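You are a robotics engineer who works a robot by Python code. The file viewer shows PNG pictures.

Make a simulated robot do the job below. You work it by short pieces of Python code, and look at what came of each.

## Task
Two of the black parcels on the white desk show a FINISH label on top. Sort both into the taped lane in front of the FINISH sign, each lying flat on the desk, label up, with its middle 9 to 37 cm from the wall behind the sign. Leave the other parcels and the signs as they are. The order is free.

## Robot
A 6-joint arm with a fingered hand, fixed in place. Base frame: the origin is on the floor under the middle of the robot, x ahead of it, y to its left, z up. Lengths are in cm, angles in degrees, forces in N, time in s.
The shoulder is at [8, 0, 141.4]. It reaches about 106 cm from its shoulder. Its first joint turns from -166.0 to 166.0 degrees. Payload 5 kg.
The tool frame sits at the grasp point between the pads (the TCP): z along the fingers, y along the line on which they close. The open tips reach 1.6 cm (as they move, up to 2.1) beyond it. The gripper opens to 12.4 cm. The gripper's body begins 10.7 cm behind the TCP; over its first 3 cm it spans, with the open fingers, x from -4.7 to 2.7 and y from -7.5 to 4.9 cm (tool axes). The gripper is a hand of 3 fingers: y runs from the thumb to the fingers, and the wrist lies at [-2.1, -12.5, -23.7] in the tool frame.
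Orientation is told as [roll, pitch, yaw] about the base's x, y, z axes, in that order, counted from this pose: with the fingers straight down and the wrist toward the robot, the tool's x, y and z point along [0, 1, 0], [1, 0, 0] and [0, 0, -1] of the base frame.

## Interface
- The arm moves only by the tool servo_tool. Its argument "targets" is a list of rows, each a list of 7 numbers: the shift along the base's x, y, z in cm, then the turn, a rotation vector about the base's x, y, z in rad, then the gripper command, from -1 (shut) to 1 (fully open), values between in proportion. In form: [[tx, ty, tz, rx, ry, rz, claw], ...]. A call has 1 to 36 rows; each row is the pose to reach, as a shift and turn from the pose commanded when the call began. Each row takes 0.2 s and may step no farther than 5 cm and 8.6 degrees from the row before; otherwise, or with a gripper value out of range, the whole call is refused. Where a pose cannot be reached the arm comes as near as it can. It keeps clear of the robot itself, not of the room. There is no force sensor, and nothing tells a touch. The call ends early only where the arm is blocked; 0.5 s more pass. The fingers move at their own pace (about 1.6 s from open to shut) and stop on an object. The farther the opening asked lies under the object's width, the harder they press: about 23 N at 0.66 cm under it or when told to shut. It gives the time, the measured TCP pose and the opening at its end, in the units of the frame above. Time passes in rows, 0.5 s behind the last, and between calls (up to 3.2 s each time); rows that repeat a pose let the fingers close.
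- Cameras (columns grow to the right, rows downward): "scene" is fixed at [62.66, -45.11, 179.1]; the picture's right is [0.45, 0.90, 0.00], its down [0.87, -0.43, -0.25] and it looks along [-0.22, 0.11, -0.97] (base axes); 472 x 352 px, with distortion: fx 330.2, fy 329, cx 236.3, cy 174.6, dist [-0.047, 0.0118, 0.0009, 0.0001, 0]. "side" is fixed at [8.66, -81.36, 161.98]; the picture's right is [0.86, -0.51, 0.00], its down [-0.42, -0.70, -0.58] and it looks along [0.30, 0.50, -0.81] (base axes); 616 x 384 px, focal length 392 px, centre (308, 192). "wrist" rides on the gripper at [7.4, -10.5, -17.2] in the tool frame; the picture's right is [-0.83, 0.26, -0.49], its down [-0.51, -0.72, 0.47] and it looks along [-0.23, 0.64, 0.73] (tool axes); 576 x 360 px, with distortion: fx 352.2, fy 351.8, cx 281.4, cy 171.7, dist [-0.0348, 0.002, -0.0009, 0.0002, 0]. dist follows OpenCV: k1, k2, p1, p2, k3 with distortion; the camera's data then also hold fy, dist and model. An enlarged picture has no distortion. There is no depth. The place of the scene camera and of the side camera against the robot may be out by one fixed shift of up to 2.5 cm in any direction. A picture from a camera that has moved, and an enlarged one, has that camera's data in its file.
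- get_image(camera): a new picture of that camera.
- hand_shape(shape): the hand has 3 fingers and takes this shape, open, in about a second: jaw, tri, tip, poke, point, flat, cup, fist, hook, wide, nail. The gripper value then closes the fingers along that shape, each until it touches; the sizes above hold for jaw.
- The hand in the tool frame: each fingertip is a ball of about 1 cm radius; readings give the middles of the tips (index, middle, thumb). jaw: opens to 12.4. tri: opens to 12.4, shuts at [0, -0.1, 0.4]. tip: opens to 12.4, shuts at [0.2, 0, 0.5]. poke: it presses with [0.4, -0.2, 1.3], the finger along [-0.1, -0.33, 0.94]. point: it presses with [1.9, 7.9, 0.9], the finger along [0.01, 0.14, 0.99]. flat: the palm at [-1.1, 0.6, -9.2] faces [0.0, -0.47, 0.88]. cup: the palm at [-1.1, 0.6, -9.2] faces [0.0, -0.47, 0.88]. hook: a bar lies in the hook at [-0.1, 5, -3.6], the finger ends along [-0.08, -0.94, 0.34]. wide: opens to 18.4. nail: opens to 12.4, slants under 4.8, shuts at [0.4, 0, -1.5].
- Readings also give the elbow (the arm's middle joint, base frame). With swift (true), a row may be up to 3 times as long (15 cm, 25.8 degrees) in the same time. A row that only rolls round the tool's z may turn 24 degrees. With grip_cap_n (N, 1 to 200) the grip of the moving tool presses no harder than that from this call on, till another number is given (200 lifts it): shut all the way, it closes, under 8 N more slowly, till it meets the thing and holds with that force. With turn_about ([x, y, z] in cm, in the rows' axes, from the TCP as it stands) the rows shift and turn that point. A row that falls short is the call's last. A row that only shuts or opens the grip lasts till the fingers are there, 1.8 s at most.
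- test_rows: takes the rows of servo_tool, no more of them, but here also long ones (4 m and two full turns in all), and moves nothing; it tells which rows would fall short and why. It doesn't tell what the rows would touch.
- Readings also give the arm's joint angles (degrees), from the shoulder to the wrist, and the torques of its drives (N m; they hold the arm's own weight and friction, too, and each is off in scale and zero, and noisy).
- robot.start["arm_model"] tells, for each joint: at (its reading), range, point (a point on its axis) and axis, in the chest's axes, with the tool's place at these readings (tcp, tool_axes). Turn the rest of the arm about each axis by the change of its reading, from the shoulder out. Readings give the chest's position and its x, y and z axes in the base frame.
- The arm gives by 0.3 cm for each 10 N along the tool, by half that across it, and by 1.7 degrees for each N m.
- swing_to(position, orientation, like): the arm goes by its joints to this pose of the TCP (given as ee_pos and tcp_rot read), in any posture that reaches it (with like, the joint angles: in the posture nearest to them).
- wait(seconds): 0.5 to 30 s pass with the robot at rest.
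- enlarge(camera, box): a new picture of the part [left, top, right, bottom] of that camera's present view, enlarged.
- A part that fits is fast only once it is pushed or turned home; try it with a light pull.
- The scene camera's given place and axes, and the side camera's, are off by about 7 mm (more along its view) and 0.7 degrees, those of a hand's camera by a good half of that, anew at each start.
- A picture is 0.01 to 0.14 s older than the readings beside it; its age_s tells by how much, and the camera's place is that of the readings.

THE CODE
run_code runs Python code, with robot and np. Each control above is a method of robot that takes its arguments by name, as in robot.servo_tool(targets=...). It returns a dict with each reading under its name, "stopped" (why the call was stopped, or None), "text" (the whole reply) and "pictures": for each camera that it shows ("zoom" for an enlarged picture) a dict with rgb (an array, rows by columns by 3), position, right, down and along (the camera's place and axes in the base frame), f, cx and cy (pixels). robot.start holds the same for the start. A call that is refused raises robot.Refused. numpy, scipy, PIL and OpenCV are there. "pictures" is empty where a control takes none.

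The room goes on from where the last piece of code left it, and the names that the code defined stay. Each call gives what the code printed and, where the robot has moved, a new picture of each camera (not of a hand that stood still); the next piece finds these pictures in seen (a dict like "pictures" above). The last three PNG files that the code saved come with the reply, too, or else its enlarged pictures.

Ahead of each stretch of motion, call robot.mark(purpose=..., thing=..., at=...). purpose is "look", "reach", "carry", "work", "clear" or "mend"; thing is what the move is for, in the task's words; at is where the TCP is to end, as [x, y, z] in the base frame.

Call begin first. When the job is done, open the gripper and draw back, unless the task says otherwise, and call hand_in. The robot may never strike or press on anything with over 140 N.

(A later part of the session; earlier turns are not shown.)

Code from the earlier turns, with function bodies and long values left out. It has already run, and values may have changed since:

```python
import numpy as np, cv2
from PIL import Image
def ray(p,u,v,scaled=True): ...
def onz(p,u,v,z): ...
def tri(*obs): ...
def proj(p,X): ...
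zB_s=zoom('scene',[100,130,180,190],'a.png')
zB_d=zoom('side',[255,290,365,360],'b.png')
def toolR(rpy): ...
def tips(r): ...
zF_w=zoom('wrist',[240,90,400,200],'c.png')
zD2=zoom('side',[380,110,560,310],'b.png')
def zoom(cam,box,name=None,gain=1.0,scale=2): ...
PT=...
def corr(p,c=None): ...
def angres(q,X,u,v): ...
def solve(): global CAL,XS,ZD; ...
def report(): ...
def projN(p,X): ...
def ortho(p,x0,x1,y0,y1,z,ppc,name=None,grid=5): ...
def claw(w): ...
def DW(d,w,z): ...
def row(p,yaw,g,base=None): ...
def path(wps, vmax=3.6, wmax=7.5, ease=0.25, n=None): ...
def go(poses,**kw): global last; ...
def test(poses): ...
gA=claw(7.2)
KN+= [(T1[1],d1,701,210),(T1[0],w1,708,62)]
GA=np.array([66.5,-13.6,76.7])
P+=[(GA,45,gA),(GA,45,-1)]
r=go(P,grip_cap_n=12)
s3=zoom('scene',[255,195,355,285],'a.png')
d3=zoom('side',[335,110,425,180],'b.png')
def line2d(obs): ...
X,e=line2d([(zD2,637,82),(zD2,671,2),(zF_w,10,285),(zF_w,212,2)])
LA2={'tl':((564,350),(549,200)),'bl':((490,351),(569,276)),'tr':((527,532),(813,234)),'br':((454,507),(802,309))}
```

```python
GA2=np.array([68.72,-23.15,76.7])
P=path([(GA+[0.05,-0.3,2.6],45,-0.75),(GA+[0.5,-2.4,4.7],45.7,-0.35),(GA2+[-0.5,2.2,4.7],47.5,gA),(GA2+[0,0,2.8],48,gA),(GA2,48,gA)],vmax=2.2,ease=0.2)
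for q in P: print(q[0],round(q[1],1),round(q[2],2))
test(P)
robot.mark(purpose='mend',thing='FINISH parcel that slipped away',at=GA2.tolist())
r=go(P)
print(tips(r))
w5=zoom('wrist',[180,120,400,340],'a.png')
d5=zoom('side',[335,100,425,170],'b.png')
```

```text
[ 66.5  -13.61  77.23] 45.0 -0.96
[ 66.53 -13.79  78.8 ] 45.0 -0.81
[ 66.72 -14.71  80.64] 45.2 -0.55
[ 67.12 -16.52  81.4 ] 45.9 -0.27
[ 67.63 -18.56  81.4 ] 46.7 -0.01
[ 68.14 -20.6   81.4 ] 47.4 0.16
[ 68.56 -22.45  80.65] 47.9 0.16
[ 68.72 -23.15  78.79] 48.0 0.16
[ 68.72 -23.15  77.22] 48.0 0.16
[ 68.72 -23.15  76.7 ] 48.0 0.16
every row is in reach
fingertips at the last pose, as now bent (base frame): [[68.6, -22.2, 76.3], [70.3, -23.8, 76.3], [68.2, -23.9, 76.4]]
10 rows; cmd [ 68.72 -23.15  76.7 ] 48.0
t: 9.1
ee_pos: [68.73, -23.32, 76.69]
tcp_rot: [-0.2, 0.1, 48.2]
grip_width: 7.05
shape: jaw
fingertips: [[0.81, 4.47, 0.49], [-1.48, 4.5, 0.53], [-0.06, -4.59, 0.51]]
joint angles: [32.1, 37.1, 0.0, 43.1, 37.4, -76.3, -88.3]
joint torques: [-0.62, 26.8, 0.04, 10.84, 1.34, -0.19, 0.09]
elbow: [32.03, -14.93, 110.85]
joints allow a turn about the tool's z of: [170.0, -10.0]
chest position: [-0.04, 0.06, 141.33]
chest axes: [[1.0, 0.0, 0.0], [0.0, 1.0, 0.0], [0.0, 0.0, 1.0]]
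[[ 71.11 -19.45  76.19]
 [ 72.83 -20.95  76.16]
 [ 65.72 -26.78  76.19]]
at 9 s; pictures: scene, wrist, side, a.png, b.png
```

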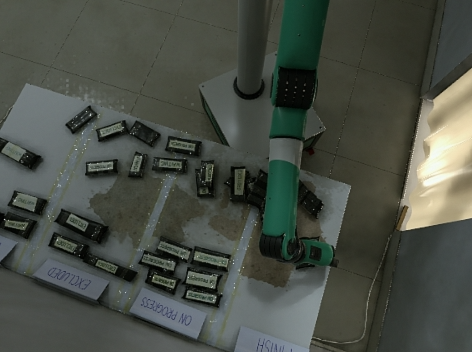

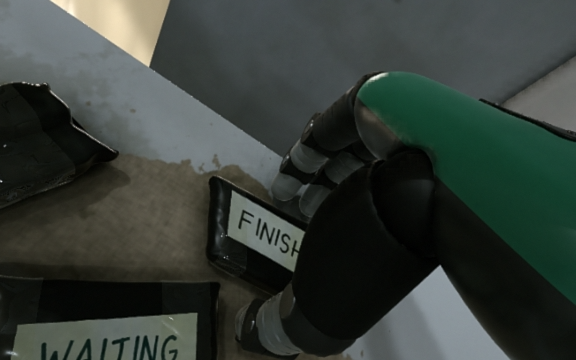

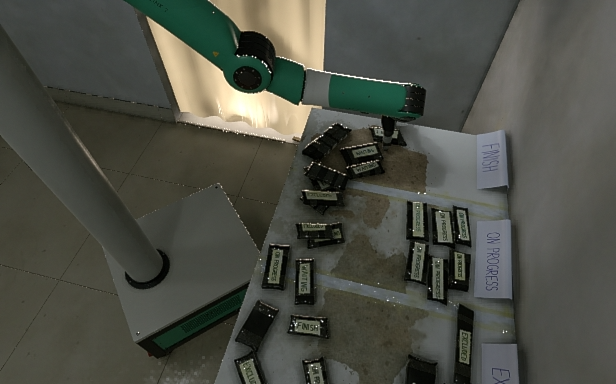

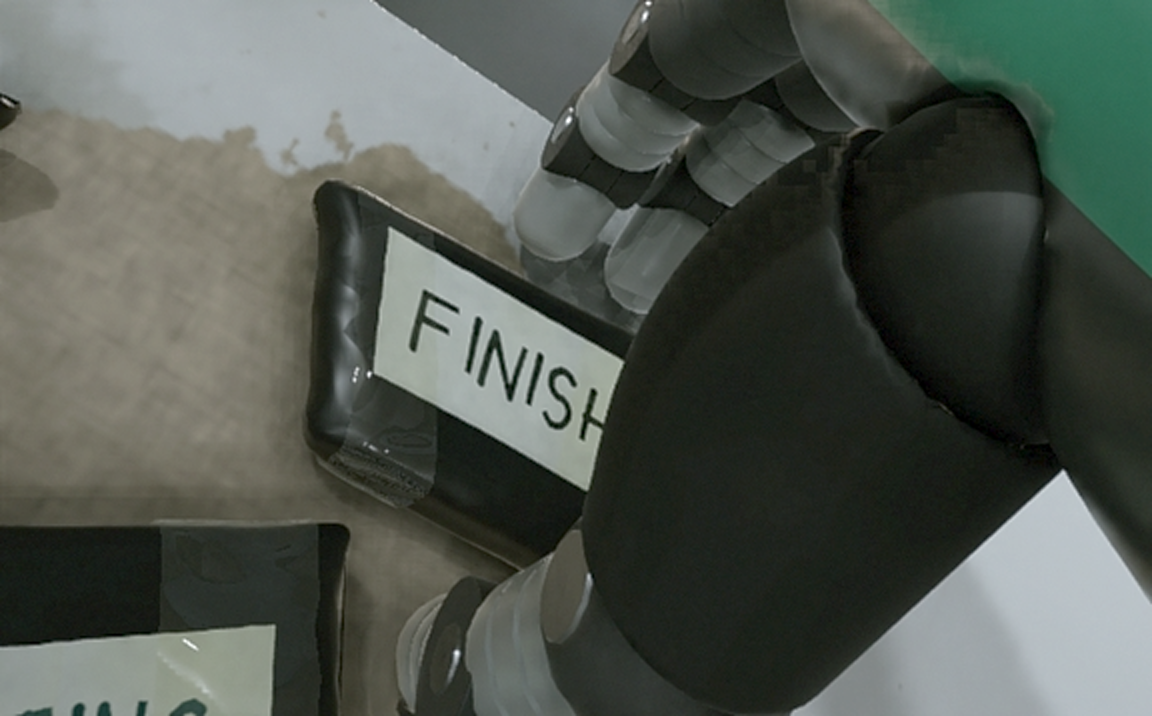

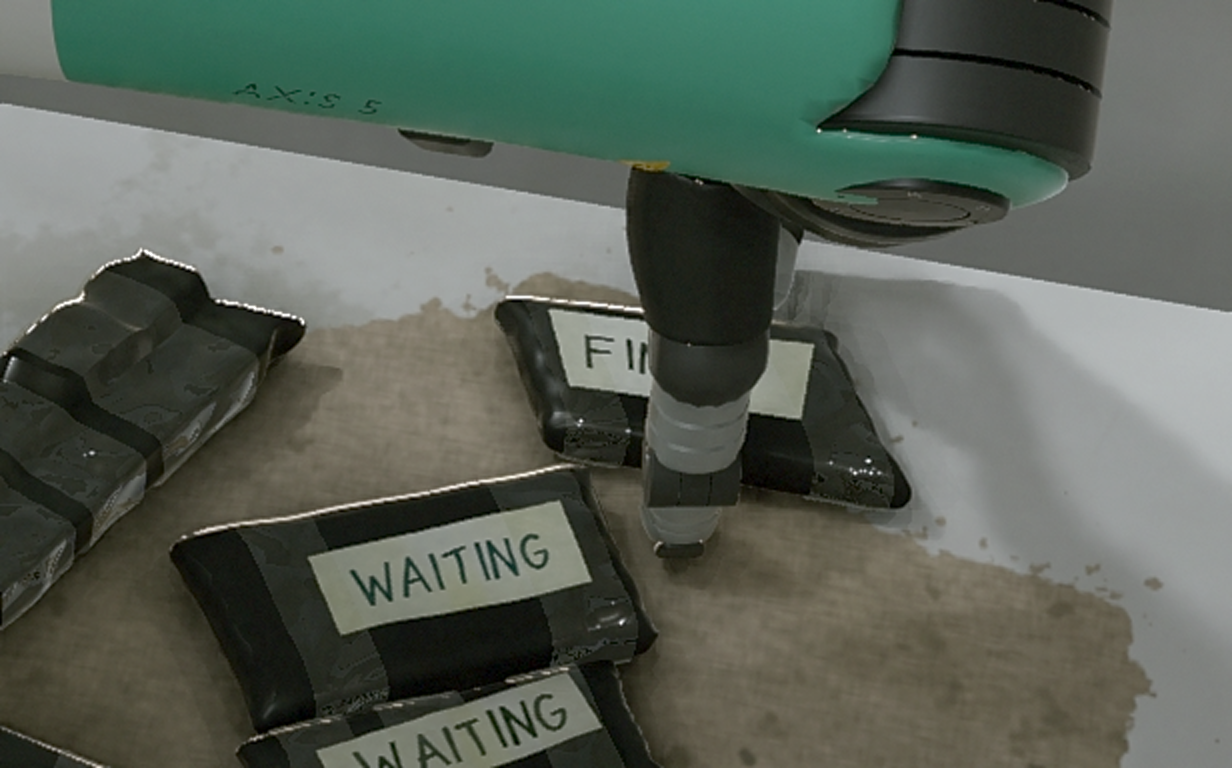

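```python
robot.mark(purpose='reach',thing='FINISH parcel that slipped away',at=GA2.tolist())
gA2=claw(3.6)
r=go([(GA2,48,gA2)],grip_cap_n=7)
print(tips(r))
w6=zoom('wrist',[180,120,400,340],'a.png')
d6=zoom('side',[335,100,425,170],'b.png')
```

```text
1 rows; cmd [ 68.72 -23.15  76.7 ] 48.0
t: 10.3
ee_pos: [68.72, -23.32, 76.65]
tcp_rot: [-0.2, 0.1, 48.2]
grip_width: 4.57
shape: jaw
fingertips: [[0.75, 3.21, 0.47], [-1.62, 3.29, 0.42], [-0.02, -3.55, 0.4]]
joint angles: [32.1, 37.1, 0.0, 43.1, 37.4, -76.2, -88.3]
joint torques: [-0.26, 27.59, 0.07, 10.71, 1.45, -0.17, 0.08]
elbow: [32.03, -14.93, 110.85]
joints allow a turn about the tool's z of: [170.0, -10.0]
chest position: [-0.04, 0.07, 141.33]
chest axes: [[1.0, 0.0, 0.0], [0.0, 1.0, 0.0], [0.0, 0.0, 1.0]]
[[ 70.3  -20.43  76.17]
 [ 72.12 -21.95  76.23]
 [ 66.37 -25.98  76.26]]
at 10 s; pictures: scene, wrist, side, a.png, b.png
```

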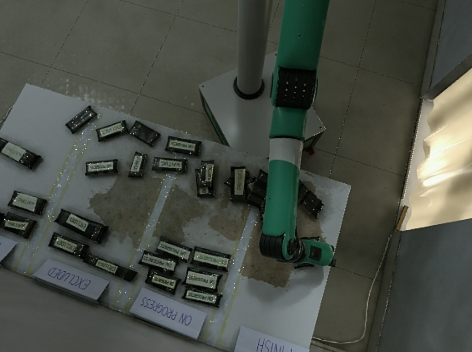

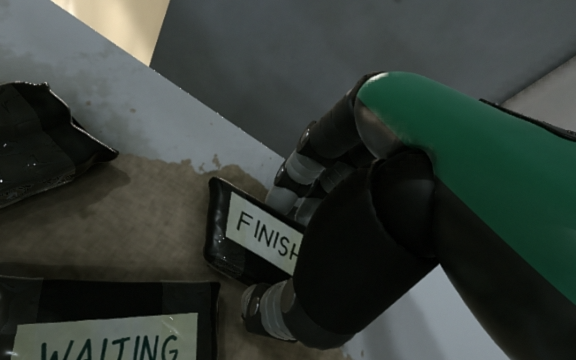

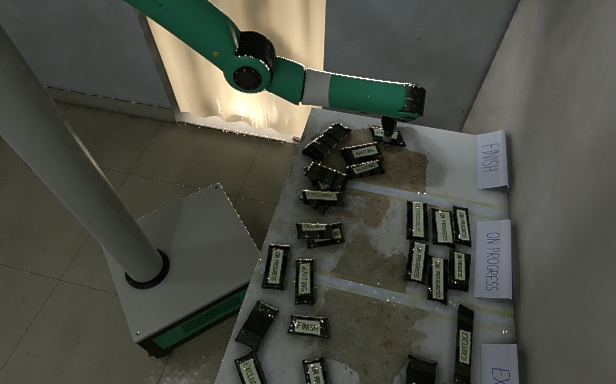

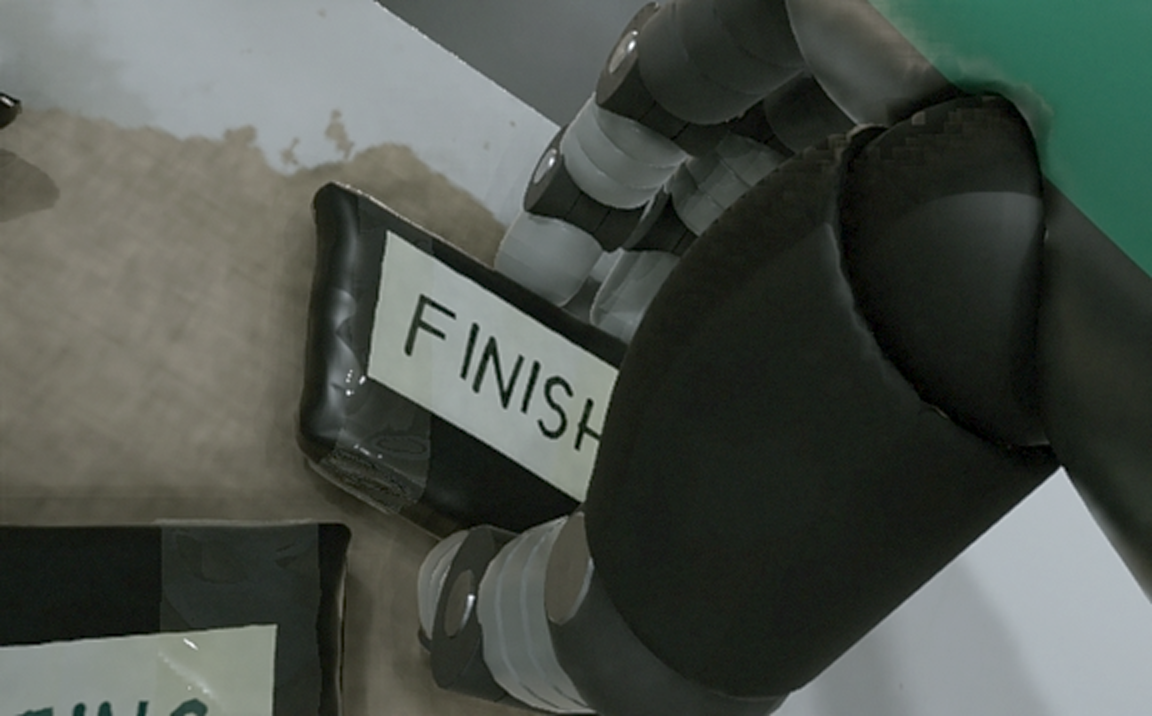

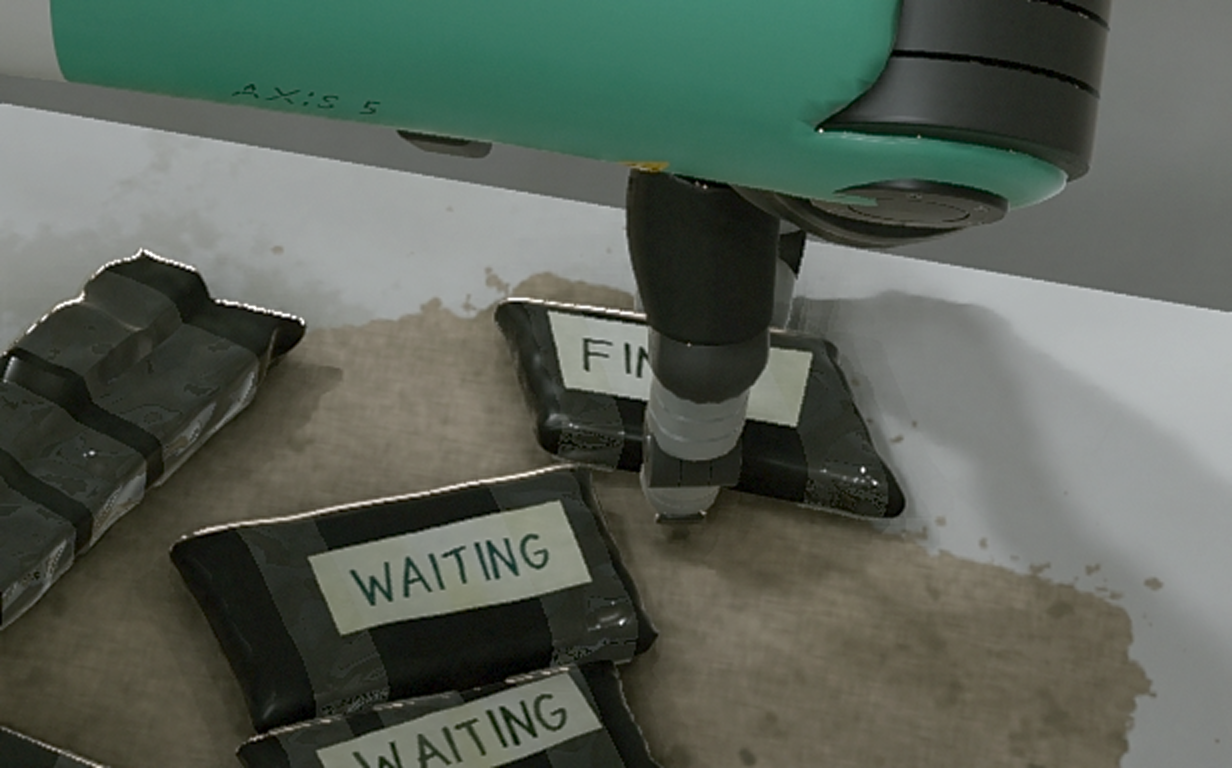

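```python
PA=DW(24,32,76.72)
P=path([(GA2+[0.2,-0.2,2.6],46,gA2),(GA2*.65+PA*.35+[0,0,3.8],18,gA2),(PA+[-0.7,0.7,3.4],-33,gA2),(PA+[0,0,1.6],-43,gA2),(PA,-43,gA2)],vmax=1.8,wmax=8.0,ease=0.15)
for q in P: print(q[0],round(q[1],1),round(q[2],2))
test(P)
robot.mark(purpose='carry',thing='first FINISH parcel',at=PA.tolist())
r=go(P)
w7=zoom('wrist',[180,120,400,340],'a.png')
d7=zoom('side',[380,100,490,190],'b.png')
```

```text
[ 68.72 -23.15  77.04] 48.0 -0.42
[ 68.76 -23.19  78.05] 47.6 -0.42
[ 69.05 -23.48  79.55] 44.6 -0.42
[ 69.69 -24.15  80.08] 37.0 -0.42
[ 70.32 -24.81  80.34] 29.5 -0.42
[ 70.94 -25.46  80.48] 21.9 -0.42
[ 71.55 -26.11  80.51] 14.3 -0.42
[ 72.17 -26.76  80.49] 6.7 -0.42
[ 72.78 -27.4   80.47] -0.9 -0.42
[ 73.38 -28.04  80.42] -8.4 -0.42
[ 73.97 -28.67  80.36] -16.0 -0.42
[ 74.56 -29.28  80.27] -23.6 -0.42
[ 75.12 -29.86  80.15] -31.2 -0.42
[ 75.66 -30.41  79.53] -38.7 -0.42
[ 75.96 -30.7   78.05] -43.0 -0.42
[ 75.96 -30.7   77.05] -43.0 -0.42
[ 75.96 -30.7   76.72] -43.0 -0.42
every row is in reach
fingertips at the last pose, as now bent (base frame): [[78.9, -32.4, 76.3], [77.3, -34.2, 76.3], [73.5, -28.4, 76.4]]
17 rows; cmd [ 75.96 -30.7   76.72] -43.0
t: 14.2
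ee_pos: [75.93, -30.71, 76.85]
tcp_rot: [0.0, 0.0, -43.0]
grip_width: 4.6
shape: jaw
fingertips: [[0.75, 3.21, 0.47], [-1.69, 3.2, 0.58], [0.05, -3.53, 0.28]]
joint angles: [22.4, 33.0, 0.0, 50.3, -16.2, -49.3, 27.3]
joint torques: [-0.34, 27.85, -0.05, 12.48, -0.31, 1.74, 0.02]
elbow: [32.07, -9.91, 108.6]
joints allow a turn about the tool's z of: [40.0, -60.0]
chest position: [-0.03, 0.06, 141.33]
chest axes: [[1.0, 0.0, -0.0001], [0.0, 1.0, 0.0], [0.0001, 0.0, 1.0]]
at 14 s; pictures: scene, wrist, side, a.png, b.png
```

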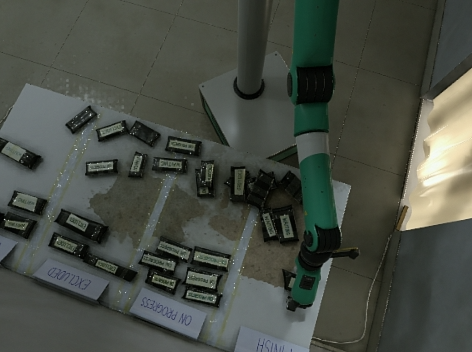

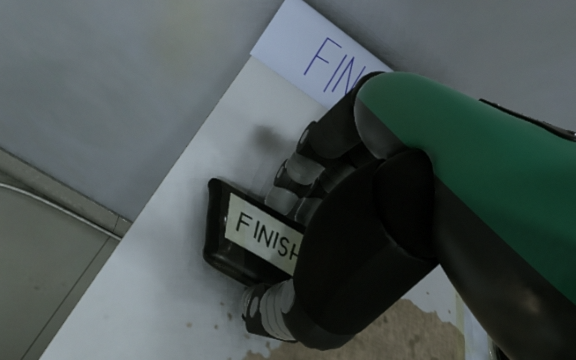

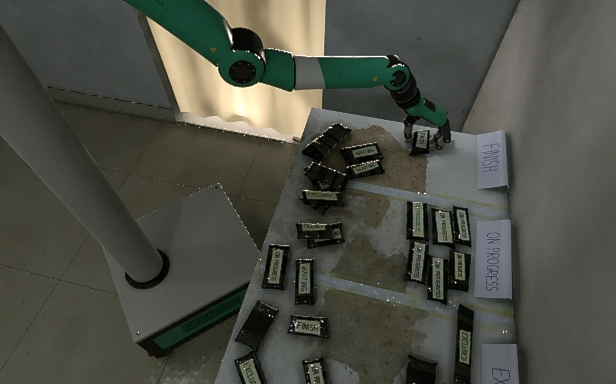

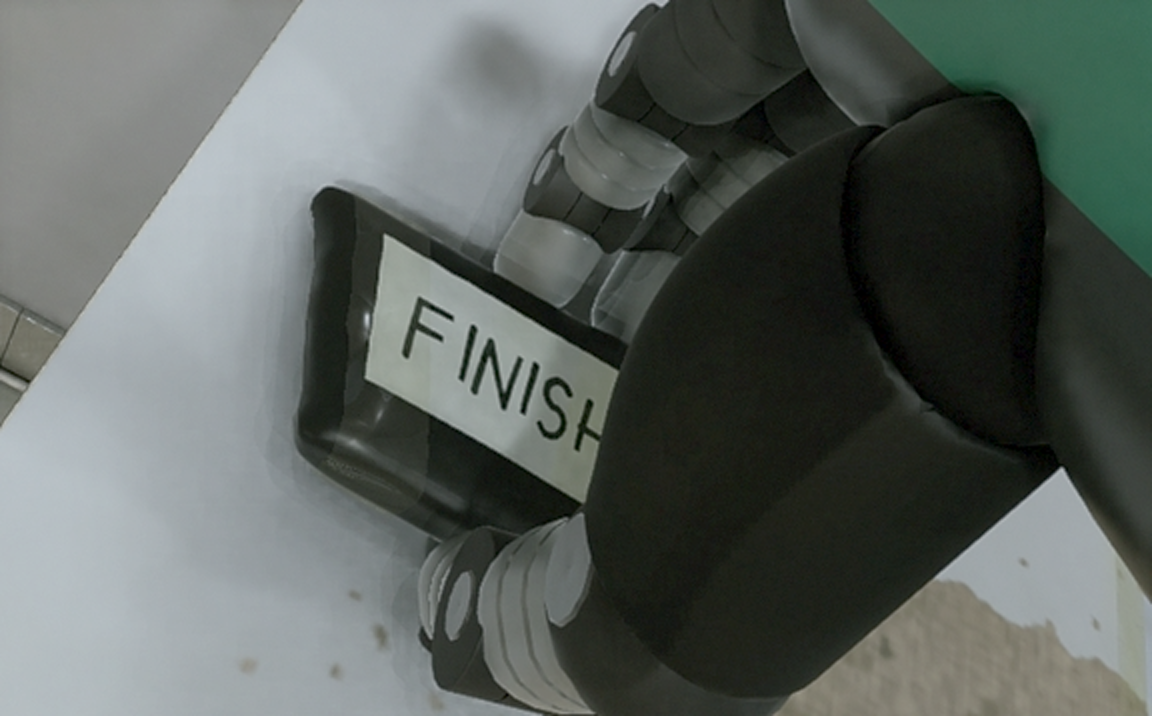

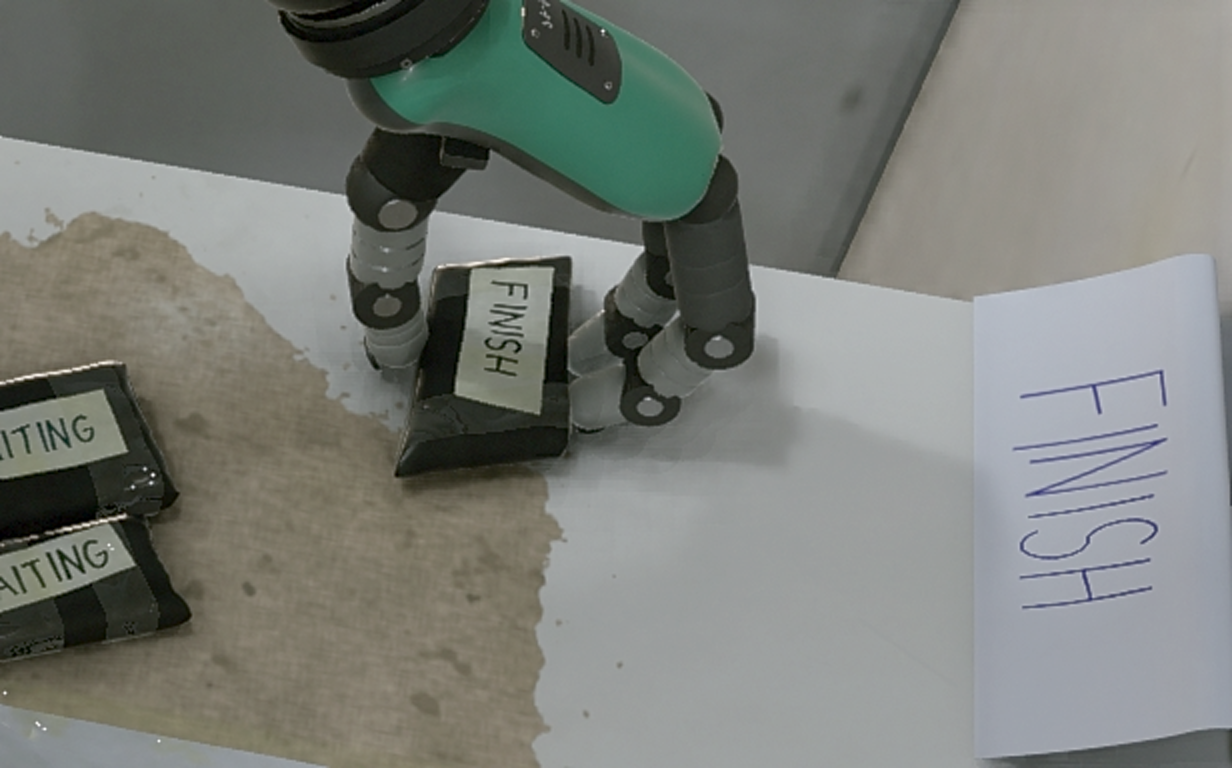

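```python
s8=zoom('scene',[100,130,180,190])
d8=zoom('side',[255,285,365,365])
ortho(s8,9,31,-69,-48,76.0,42,'a.png',grid=1);
ortho(d8,9,31,-69,-48,76.0,42,'b.png',grid=1);
for n,a,b in [('B ul',(431,254),(364,467)),('B ur',(560,287),(410,273)),('B lr',(503,552),(811,312)),('B ll',(337,548),(825,529)),
  ('W 1',(635,320),(450,164)),('W 2',(612,465),(661,165)),('N',(619,201),(275,217))]:
    print(n,*tri((corr(zB_s),*a),(corr(zB_d),*b)))
```

```text
B ul [ 14.94 -57.81  75.91] [0.04, 0.04]
B ur [ 17.56 -54.94  75.98] [0.01, 0.01]
B lr [ 24.   -59.55  75.64] [0.18, 0.18]
B ll [ 21.93 -63.45  76.15] [0.04, 0.04]
W 1 [ 19.38 -53.42  75.9 ] [0.0, 0.0]
W 2 [ 23.04 -55.67  75.93] [0.01, 0.01]
N [ 15.82 -52.46  75.72] [0.01, 0.01]
at 14 s; pictures: a.png, b.png
```

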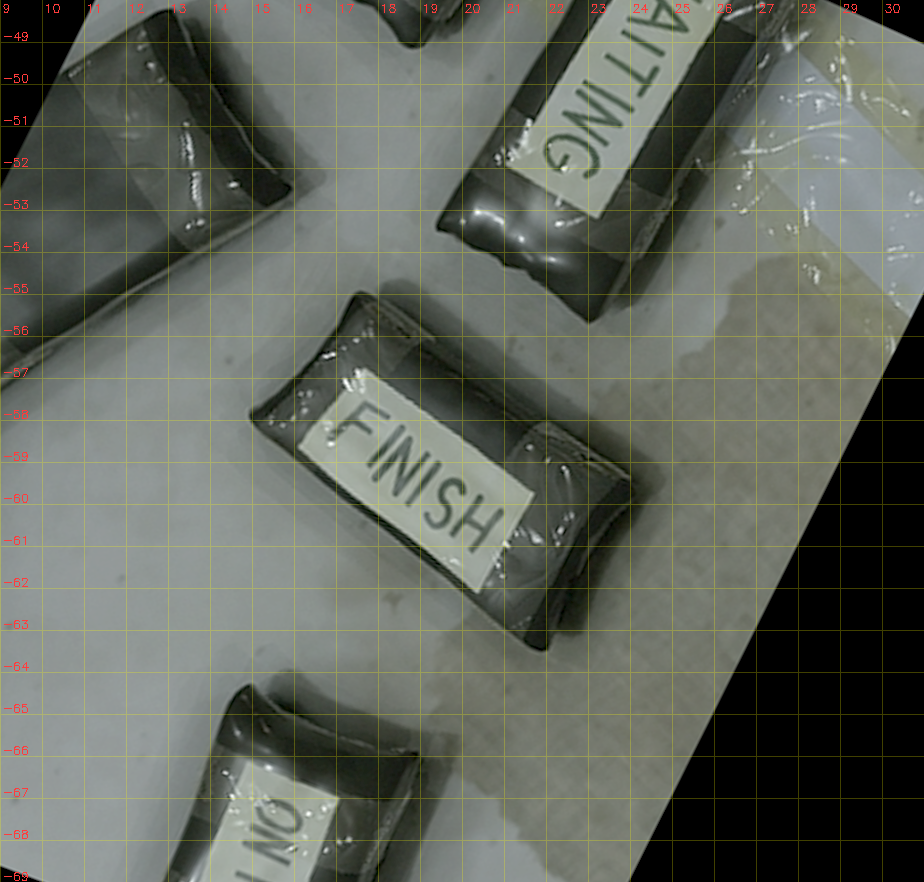

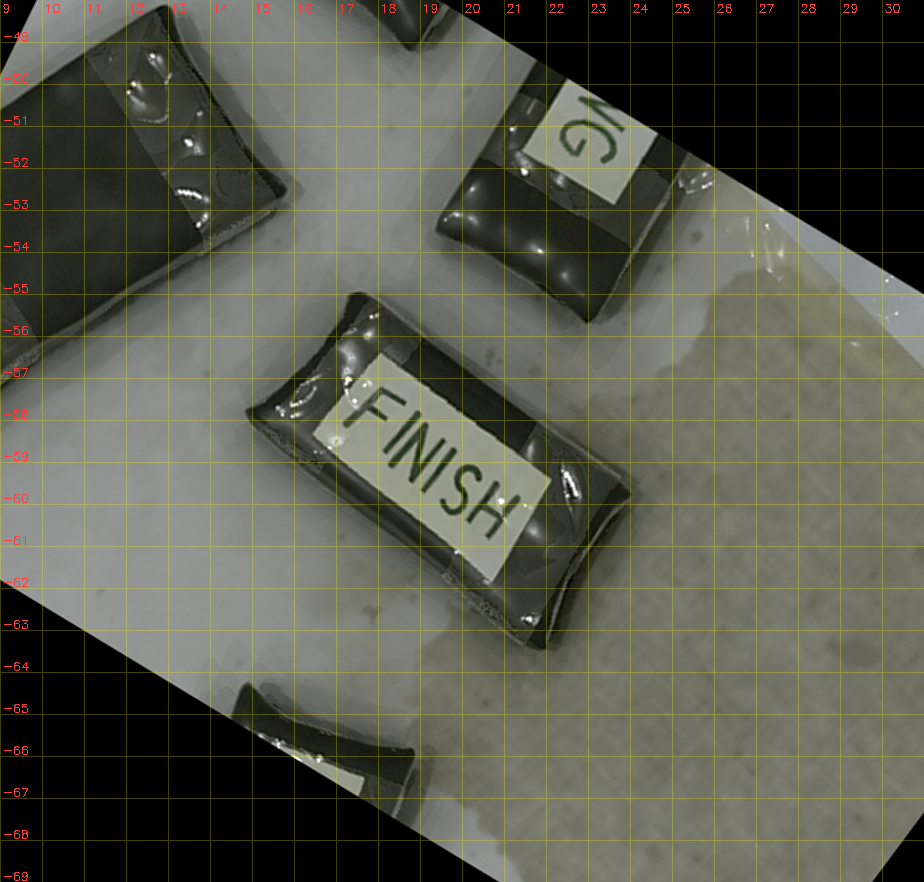

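```python
gR=claw(6.6);gB=claw(5.6)
GB=np.array([20.72,-60.12,76.7]);YB=-126
robot.mark(purpose='clear',thing='first FINISH parcel',at=(PA+[0,0,3.5]).tolist())
HB=GB+[0,0,4.2]
P=[(PA,-43,gR),(PA,-43,gR),(PA,-43,gR)]
P2=path([(PA+[0,0,3.0],-43,gR),(PA+[-6,-3,8],-52,gR),((PA+GB)/2+[0,0,9.5],-85,gB),(GB+[5,2.5,8],-120,gB),(HB,YB,gB)],vmax=4.4,wmax=8,ease=0.2)
for q in P2: print(q[0],round(q[1],1),round(q[2],2))
test(P+P2)
```

```text
[ 75.96 -30.7   77.27] -43.0 -0.31
[ 75.96 -30.7   78.9 ] -43.0 -0.01
[ 75.29 -31.03  81.42] -44.0 0.06
[ 72.59 -32.37  83.68] -48.0 0.06
[ 68.92 -34.24  84.88] -53.6 0.06
[ 65.13 -36.24  85.37] -59.3 0.04
[ 61.35 -38.29  85.72] -65.1 0.0
[ 57.57 -40.36  85.97] -70.9 -0.04
[ 53.78 -42.44  86.13] -76.6 -0.07
[ 50.   -44.51  86.2 ] -82.5 -0.09
[ 46.2  -46.57  86.2 ] -88.3 -0.1
[ 42.41 -48.64  86.12] -94.4 -0.1
[ 38.62 -50.71  85.97] -100.5 -0.1
[ 34.84 -52.78  85.73] -106.6 -0.1
[ 31.05 -54.82  85.39] -112.4 -0.1
[ 27.25 -56.83  84.93] -117.9 -0.1
[ 24.05 -58.47  83.97] -122.1 -0.1
[ 22.16 -59.41  82.32] -124.4 -0.1
[ 21.08 -59.94  81.25] -125.6 -0.1
[ 20.72 -60.12  80.9 ] -126.0 -0.1
every row is in reach
fingertips at the last pose, as now bent (base frame): [[19.5, -63.3, 80.5], [17.6, -61.8, 80.5], [22.8, -57.4, 80.7]]
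at 14 s; pictures: scene, wrist, side
```

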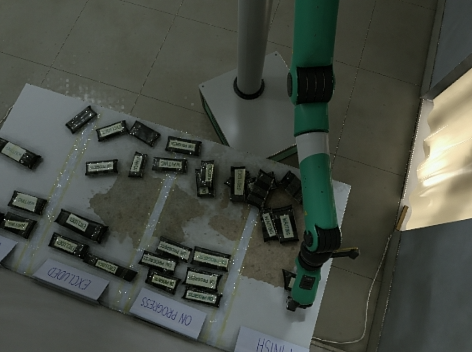

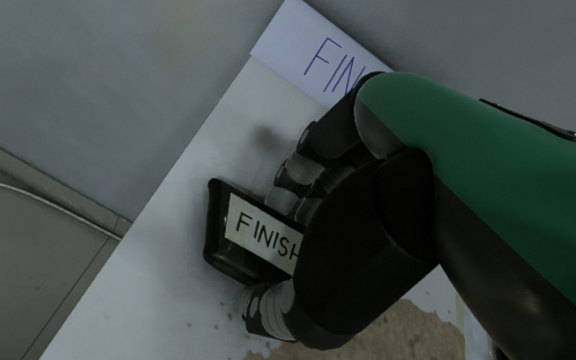

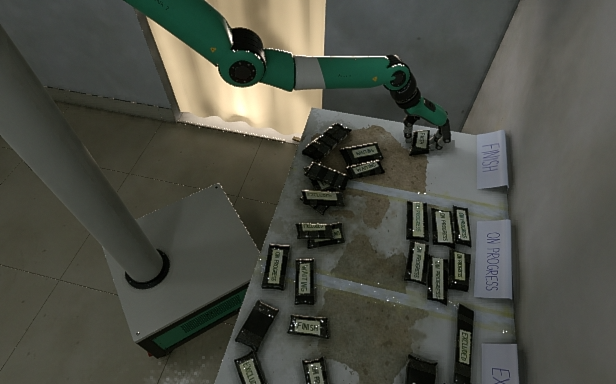

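```python
robot.mark(purpose='clear',thing='first FINISH parcel',at=(PA+[-0.5,-0.25,4.5]).tolist())
r=go([(PA,-43,gR),(PA,-43,gR),(PA+[0,0,0.8],-43,gR),(PA+[0,0,2.6],-43,gR),(PA+[-0.5,-0.25,4.5],-43.5,gR)])
assert r['stopped'] is None and r['grip_width']>6
robot.mark(purpose='reach',thing='second FINISH parcel',at=GB.tolist())
P2=path([(PA+[-6,-3,7.5],-52,gR),((PA+GB)/2+[0,0,9.5],-85,gB),(GB+[5,2.5,8],-120,gB),(HB,YB,gB)],vmax=4.4,wmax=8,ease=0.2)
r=go(P2)
T9=tips(r);print(T9)
w9=zoom('wrist',[130,160,350,360],'a.png')
d9=zoom('side',[255,285,365,365],'b.png')
s9=zoom('scene',[100,120,180,190],'c.png')
```

```text
5 rows; cmd [ 75.46 -30.95  81.22] -43.5
t: 16.7
ee_pos: [75.49, -30.96, 81.4]
tcp_rot: [0.1, -0.3, -43.5]
grip_width: 6.55
shape: jaw
fingertips: [[0.81, 4.23, 0.56], [-1.6, 4.32, 0.53], [0.01, -4.5, 0.41]]
joint angles: [22.8, 31.2, 0.0, 60.5, -14.6, -57.1, 24.7]
joint torques: [-0.82, 27.34, 0.04, 12.39, -0.41, 1.62, 0.08]
elbow: [30.84, -9.86, 107.79]
joints allow a turn about the tool's z of: [50.0, -70.0]
chest position: [-0.03, 0.07, 141.33]
chest axes: [[1.0, 0.0, 0.0], [0.0, 1.0, 0.0], [0.0, 0.0, 1.0]]
19 rows; cmd [ 20.72 -60.12  80.9 ] -126.0
t: 21.0
ee_pos: [20.89, -60.37, 80.91]
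tcp_rot: [0.2, -0.1, -125.9]
grip_width: 5.59
shape: jaw
fingertips: [[0.77, 3.77, 0.46], [-1.56, 3.83, 0.53], [0.02, -3.92, 0.39]]
joint angles: [69.4, 16.0, 0.0, 83.4, -30.8, -78.5, 57.3]
joint torques: [0.06, 21.23, 0.08, 11.8, -1.17, 1.26, 0.04]
elbow: [13.14, -14.31, 102.63]
joints allow a turn about the tool's z of: [80.0, -160.0]
chest position: [-0.04, 0.06, 141.33]
chest axes: [[1.0, 0.0, 0.0], [0.0, 1.0, 0.0001], [0.0, -0.0001, 1.0]]
[[ 19.3  -63.88  80.46]
 [ 17.38 -62.56  80.38]
 [ 23.21 -57.21  80.51]]
at 21 s; pictures: scene, wrist, side, a.png, b.png, c.png
```

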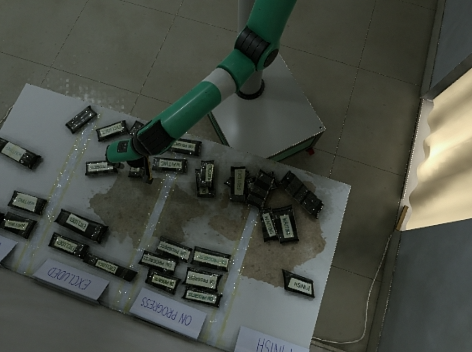

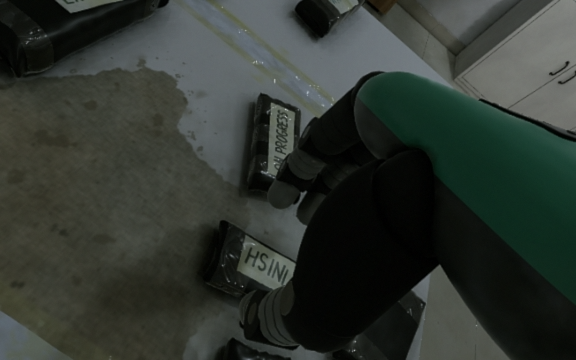

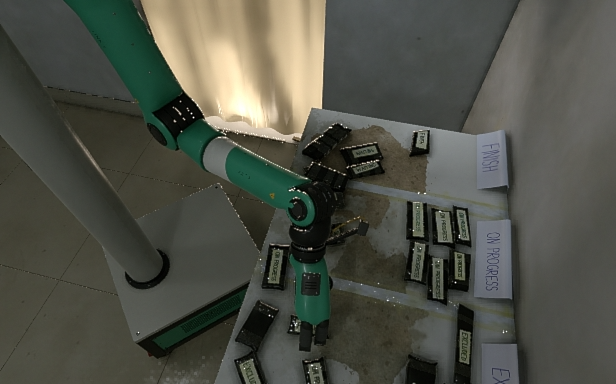

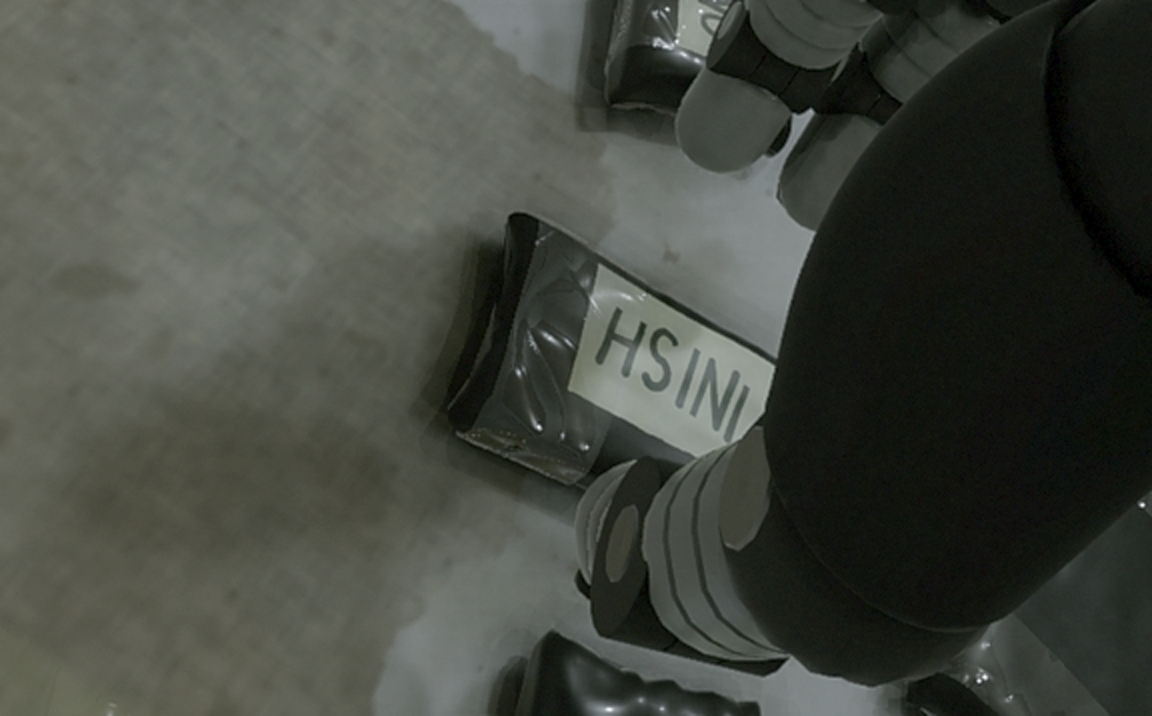

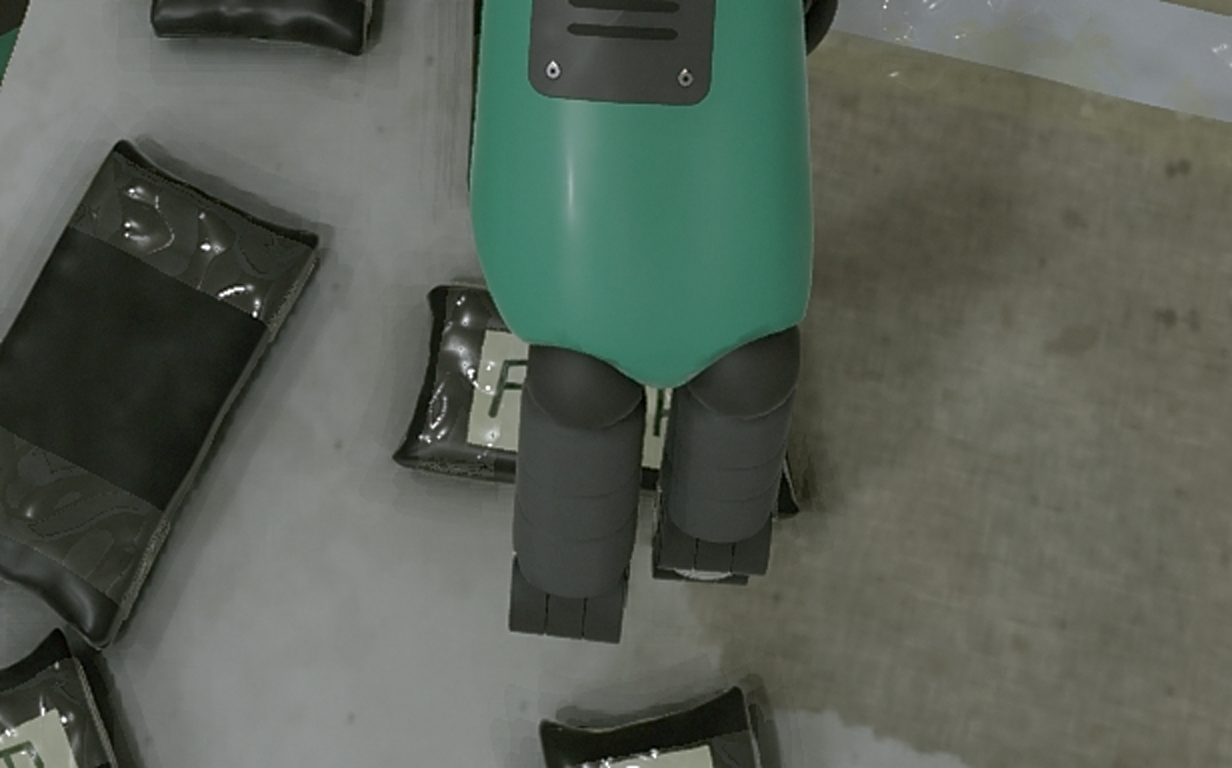

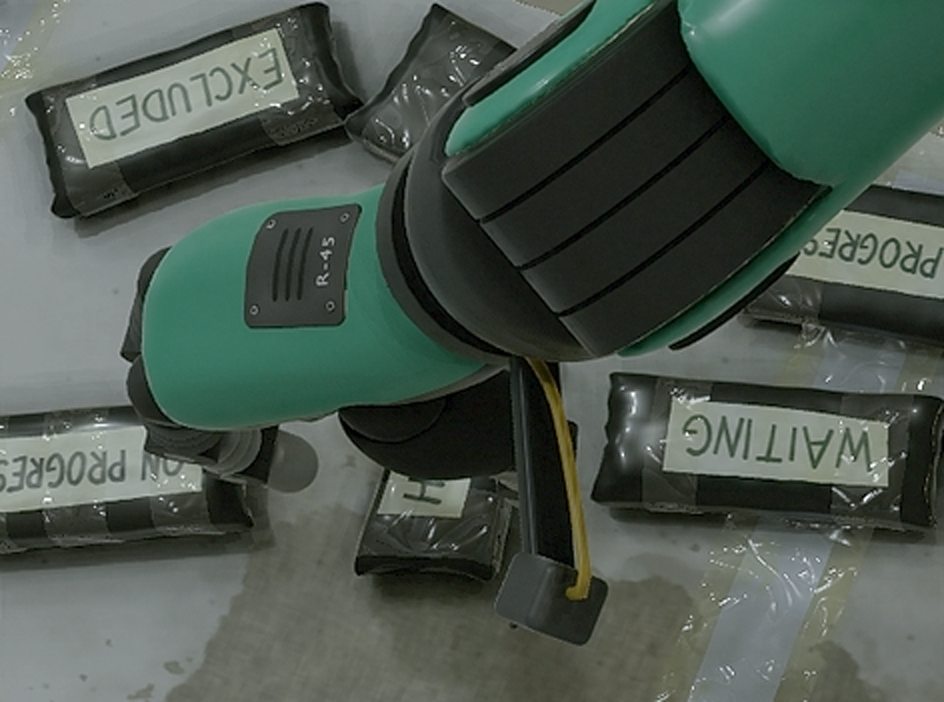

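```python
PT['Btr'][1].append((w9,568,390));PT['Bbr'][1].append((w9,599,265))
PT['dot3']=('desk',[(w9,671,256),(zB_s,321,420)])
PT['W2']=('free',[(zB_s,612,465),(zB_d,661,165),(w9,555,632)])
KN+=[(T9[0],s9,289,463)]
solve();report()
im=ortho(w9,13,28,-68,-52,76.0,50,None,grid=1)
im2=ortho(d8,13,28,-68,-52,76.0,50,None,grid=1)
for I in (im,im2):
    for t in T9: cv2.circle(I,(int((t[0]-13)*50),int((-52-t[1])*50)),50,(255,0,0),1)
Image.fromarray(np.hstack([im,im2])).save('a.png')
```

```text
cost 17.458734524735494 n 127 max 2.4136284943745894
[-1.76  0.43  0.2   0.18 -0.09 -0.04  0.2   0.22 -0.06 -0.06  0.19 -0.35
 -0.36 -0.13  0.14  0.4  -0.12  0.15 -0.22 -0.15  0.09]
desk 75.04825431375652 0.10296190292683814
Atl [64.71 -9.54 76.85] [0.06 0.05 0.12]
Abl [ 63.34 -12.14  76.9 ] [0.06 0.05 0.12]
Atr [ 69.86 -14.61  76.88] [0.08 0.05 0.13]
Abr [ 67.79 -16.51  76.85] [0.11 0.12 0.24]
Btl [ 17.95 -56.96  76.7 ] [0.14 0.09 0.32]
Bbl [ 16.34 -58.9   76.6 ] [0.14 0.09 0.33]
Btr [ 22.03 -59.98  76.73] [0.12 0.07 0.26]
Bbr [ 20.65 -62.35  76.55] [0.13 0.08 0.24]
corner [56.48 -0.15 75.04] [0.06 0.06 0.1 ]
dot2 [ 75.73 -34.45  75.06] [0.11 0.1  0.11]
sg1 [ 78.31 -51.23  75.33] [0.14 0.12 0.28]
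sg2 [ 70.75 -58.73  75.28] [0.12 0.12 0.28]
dot1 [ 60.31 -11.51  75.06] [0.06 0.05 0.11]
dot3 [ 17.98 -62.78  75.04] [0.07 0.06 0.11]
W2 [ 23.01 -56.03  76.08] [0.12 0.06 0.28]
Atl [('scene', [0.0, -0.0]), ('side', [1.0, -1.0]), ('wrist', [-0.0, 0.0]), ('wrist', [0.0, 0.0])]
Abl [('scene', [0.0, -2.0]), ('side', [-1.0, -1.0]), ('wrist', [-1.0, 1.0]), ('wrist', [1.0, 0.0])]
Atr [('scene', [-1.0, -1.0]), ('side', [0.0, 1.0]), ('wrist', [0.0, -1.0]), ('wrist', [-0.0, 0.0])]
Abr [('scene', [-0.0, 1.0]), ('side', [-1.0, -1.0])]
Btl [('scene', [1.0, -1.0]), ('side', [1.0, 1.0])]
Bbl [('scene', [0.0, -0.0]), ('side', [0.0, 0.0])]
Btr [('scene', [-0.0, -0.0]), ('side', [1.0, 0.0]), ('wrist', [0.0, 0.0])]
Bbr [('scene', [1.0, 0.0]), ('side', [1.0, 1.0]), ('wrist', [0.0, 0.0])]
corner [('scene', [-3.0, 2.0]), ('side', [3.0, -1.0]), ('wrist', [-0.0, 1.0]), ('wrist', [0.0, -1.0])]
dot2 [('scene', [0.0, 0.0]), ('side', [-0.0, 1.0])]
sg1 [('scene', [0.0, -0.0]), ('side', [0.0, 0.0])]
sg2 [('scene', [0.0, -0.0]), ('side', [0.0, 0.0])]
dot1 [('wrist', [-1.0, 2.0]), ('wrist', [1.0, -0.0]), ('scene', [-0.0, 0.0])]
dot3 [('wrist', [0.0, -1.0]), ('scene', [9.0, 2.0])]
W2 [('scene', [-3.0, -2.0]), ('side', [-1.0, -0.0]), ('wrist', [-0.0, 0.0])]
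scene [5.57 0.92]
side [3.08 2.98]
side [-1.44  0.38]
side [-5.91 -3.48]
wrist [-10.36  -4.01]
wrist [-8.63 -1.89]
side [1.48 0.58]
wrist [5.67 0.68]
scene [-10.15   1.73]
at 21 s; pictures: a.png
```

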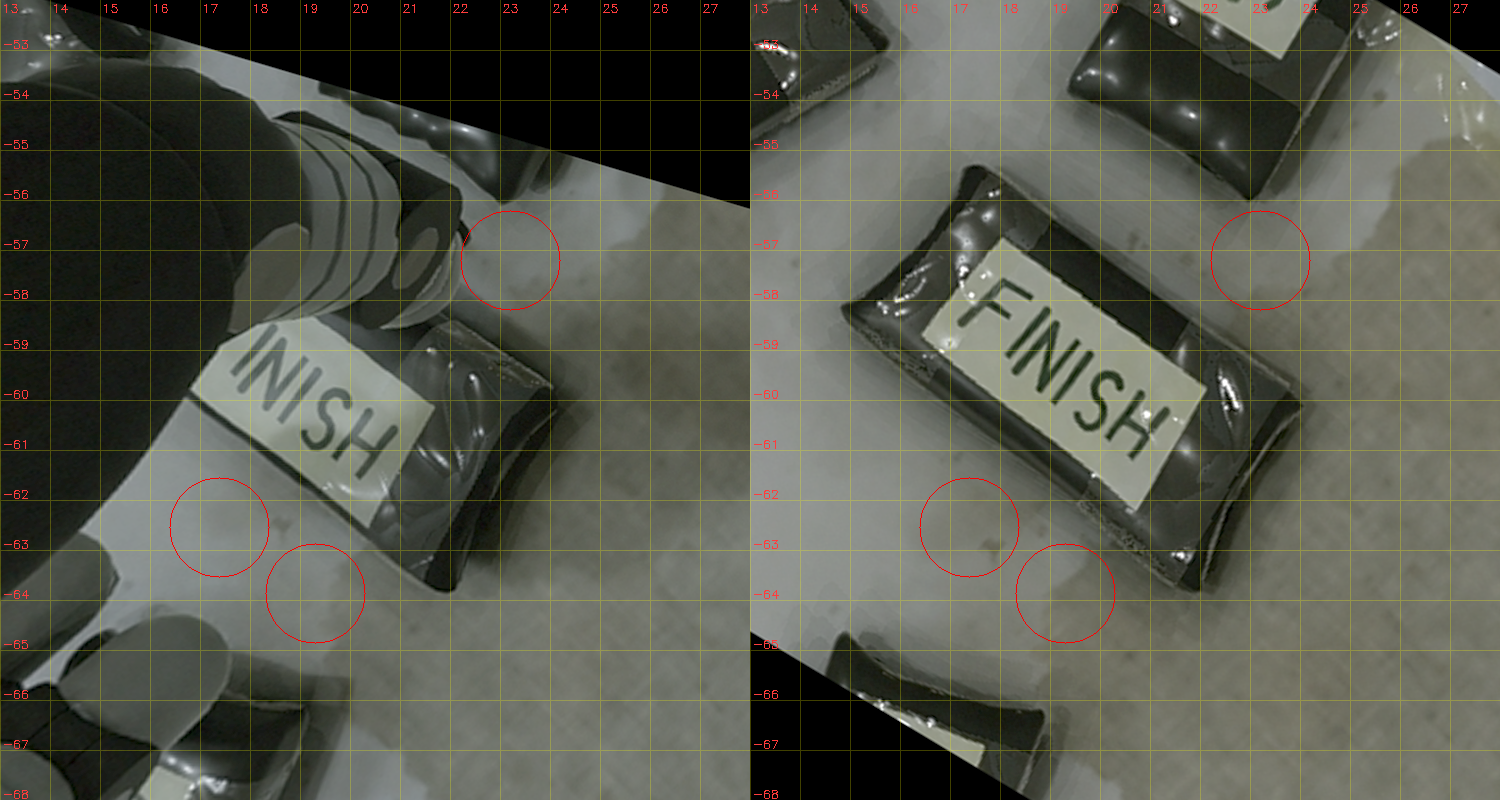

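```python
GB=np.array([20.68,-60.32,76.68])
robot.mark(purpose='reach',thing='second FINISH parcel',at=GB.tolist())
r=go([(GB+[0.01,0.08,3.5],YB,gB),(GB+[0,0,2.2],YB,gB),(GB+[0,0,1.0],YB,gB),(GB+[0,0,0.25],YB,gB),(GB,YB,gB)])
print(tips(r))
w10=zoom('wrist',[170,140,390,360],'a.png')
s10=zoom('scene',[100,130,180,190],'b.png')
```

```text
5 rows; cmd [ 20.68 -60.32  76.68] -126.0
t: 22.4
ee_pos: [20.74, -60.51, 76.65]
tcp_rot: [0.1, -0.1, -125.9]
grip_width: 5.59
shape: jaw
fingertips: [[0.77, 3.77, 0.46], [-1.56, 3.83, 0.53], [0.02, -3.92, 0.39]]
joint angles: [69.5, 16.3, 0.0, 76.3, -31.7, -72.8, 60.7]
joint torques: [-0.14, 19.92, -0.18, 12.15, -1.04, 1.06, 0.06]
elbow: [13.46, -14.49, 102.74]
joints allow a turn about the tool's z of: [70.0, -140.0]
chest position: [-0.04, 0.07, 141.33]
chest axes: [[1.0, 0.0, 0.0], [0.0, 1.0, 0.0], [0.0, 0.0, 1.0]]
[[ 19.15 -64.02  76.2 ]
 [ 17.23 -62.7   76.12]
 [ 23.05 -57.35  76.25]]
at 22 s; pictures: scene, wrist, side, a.png, b.png
```

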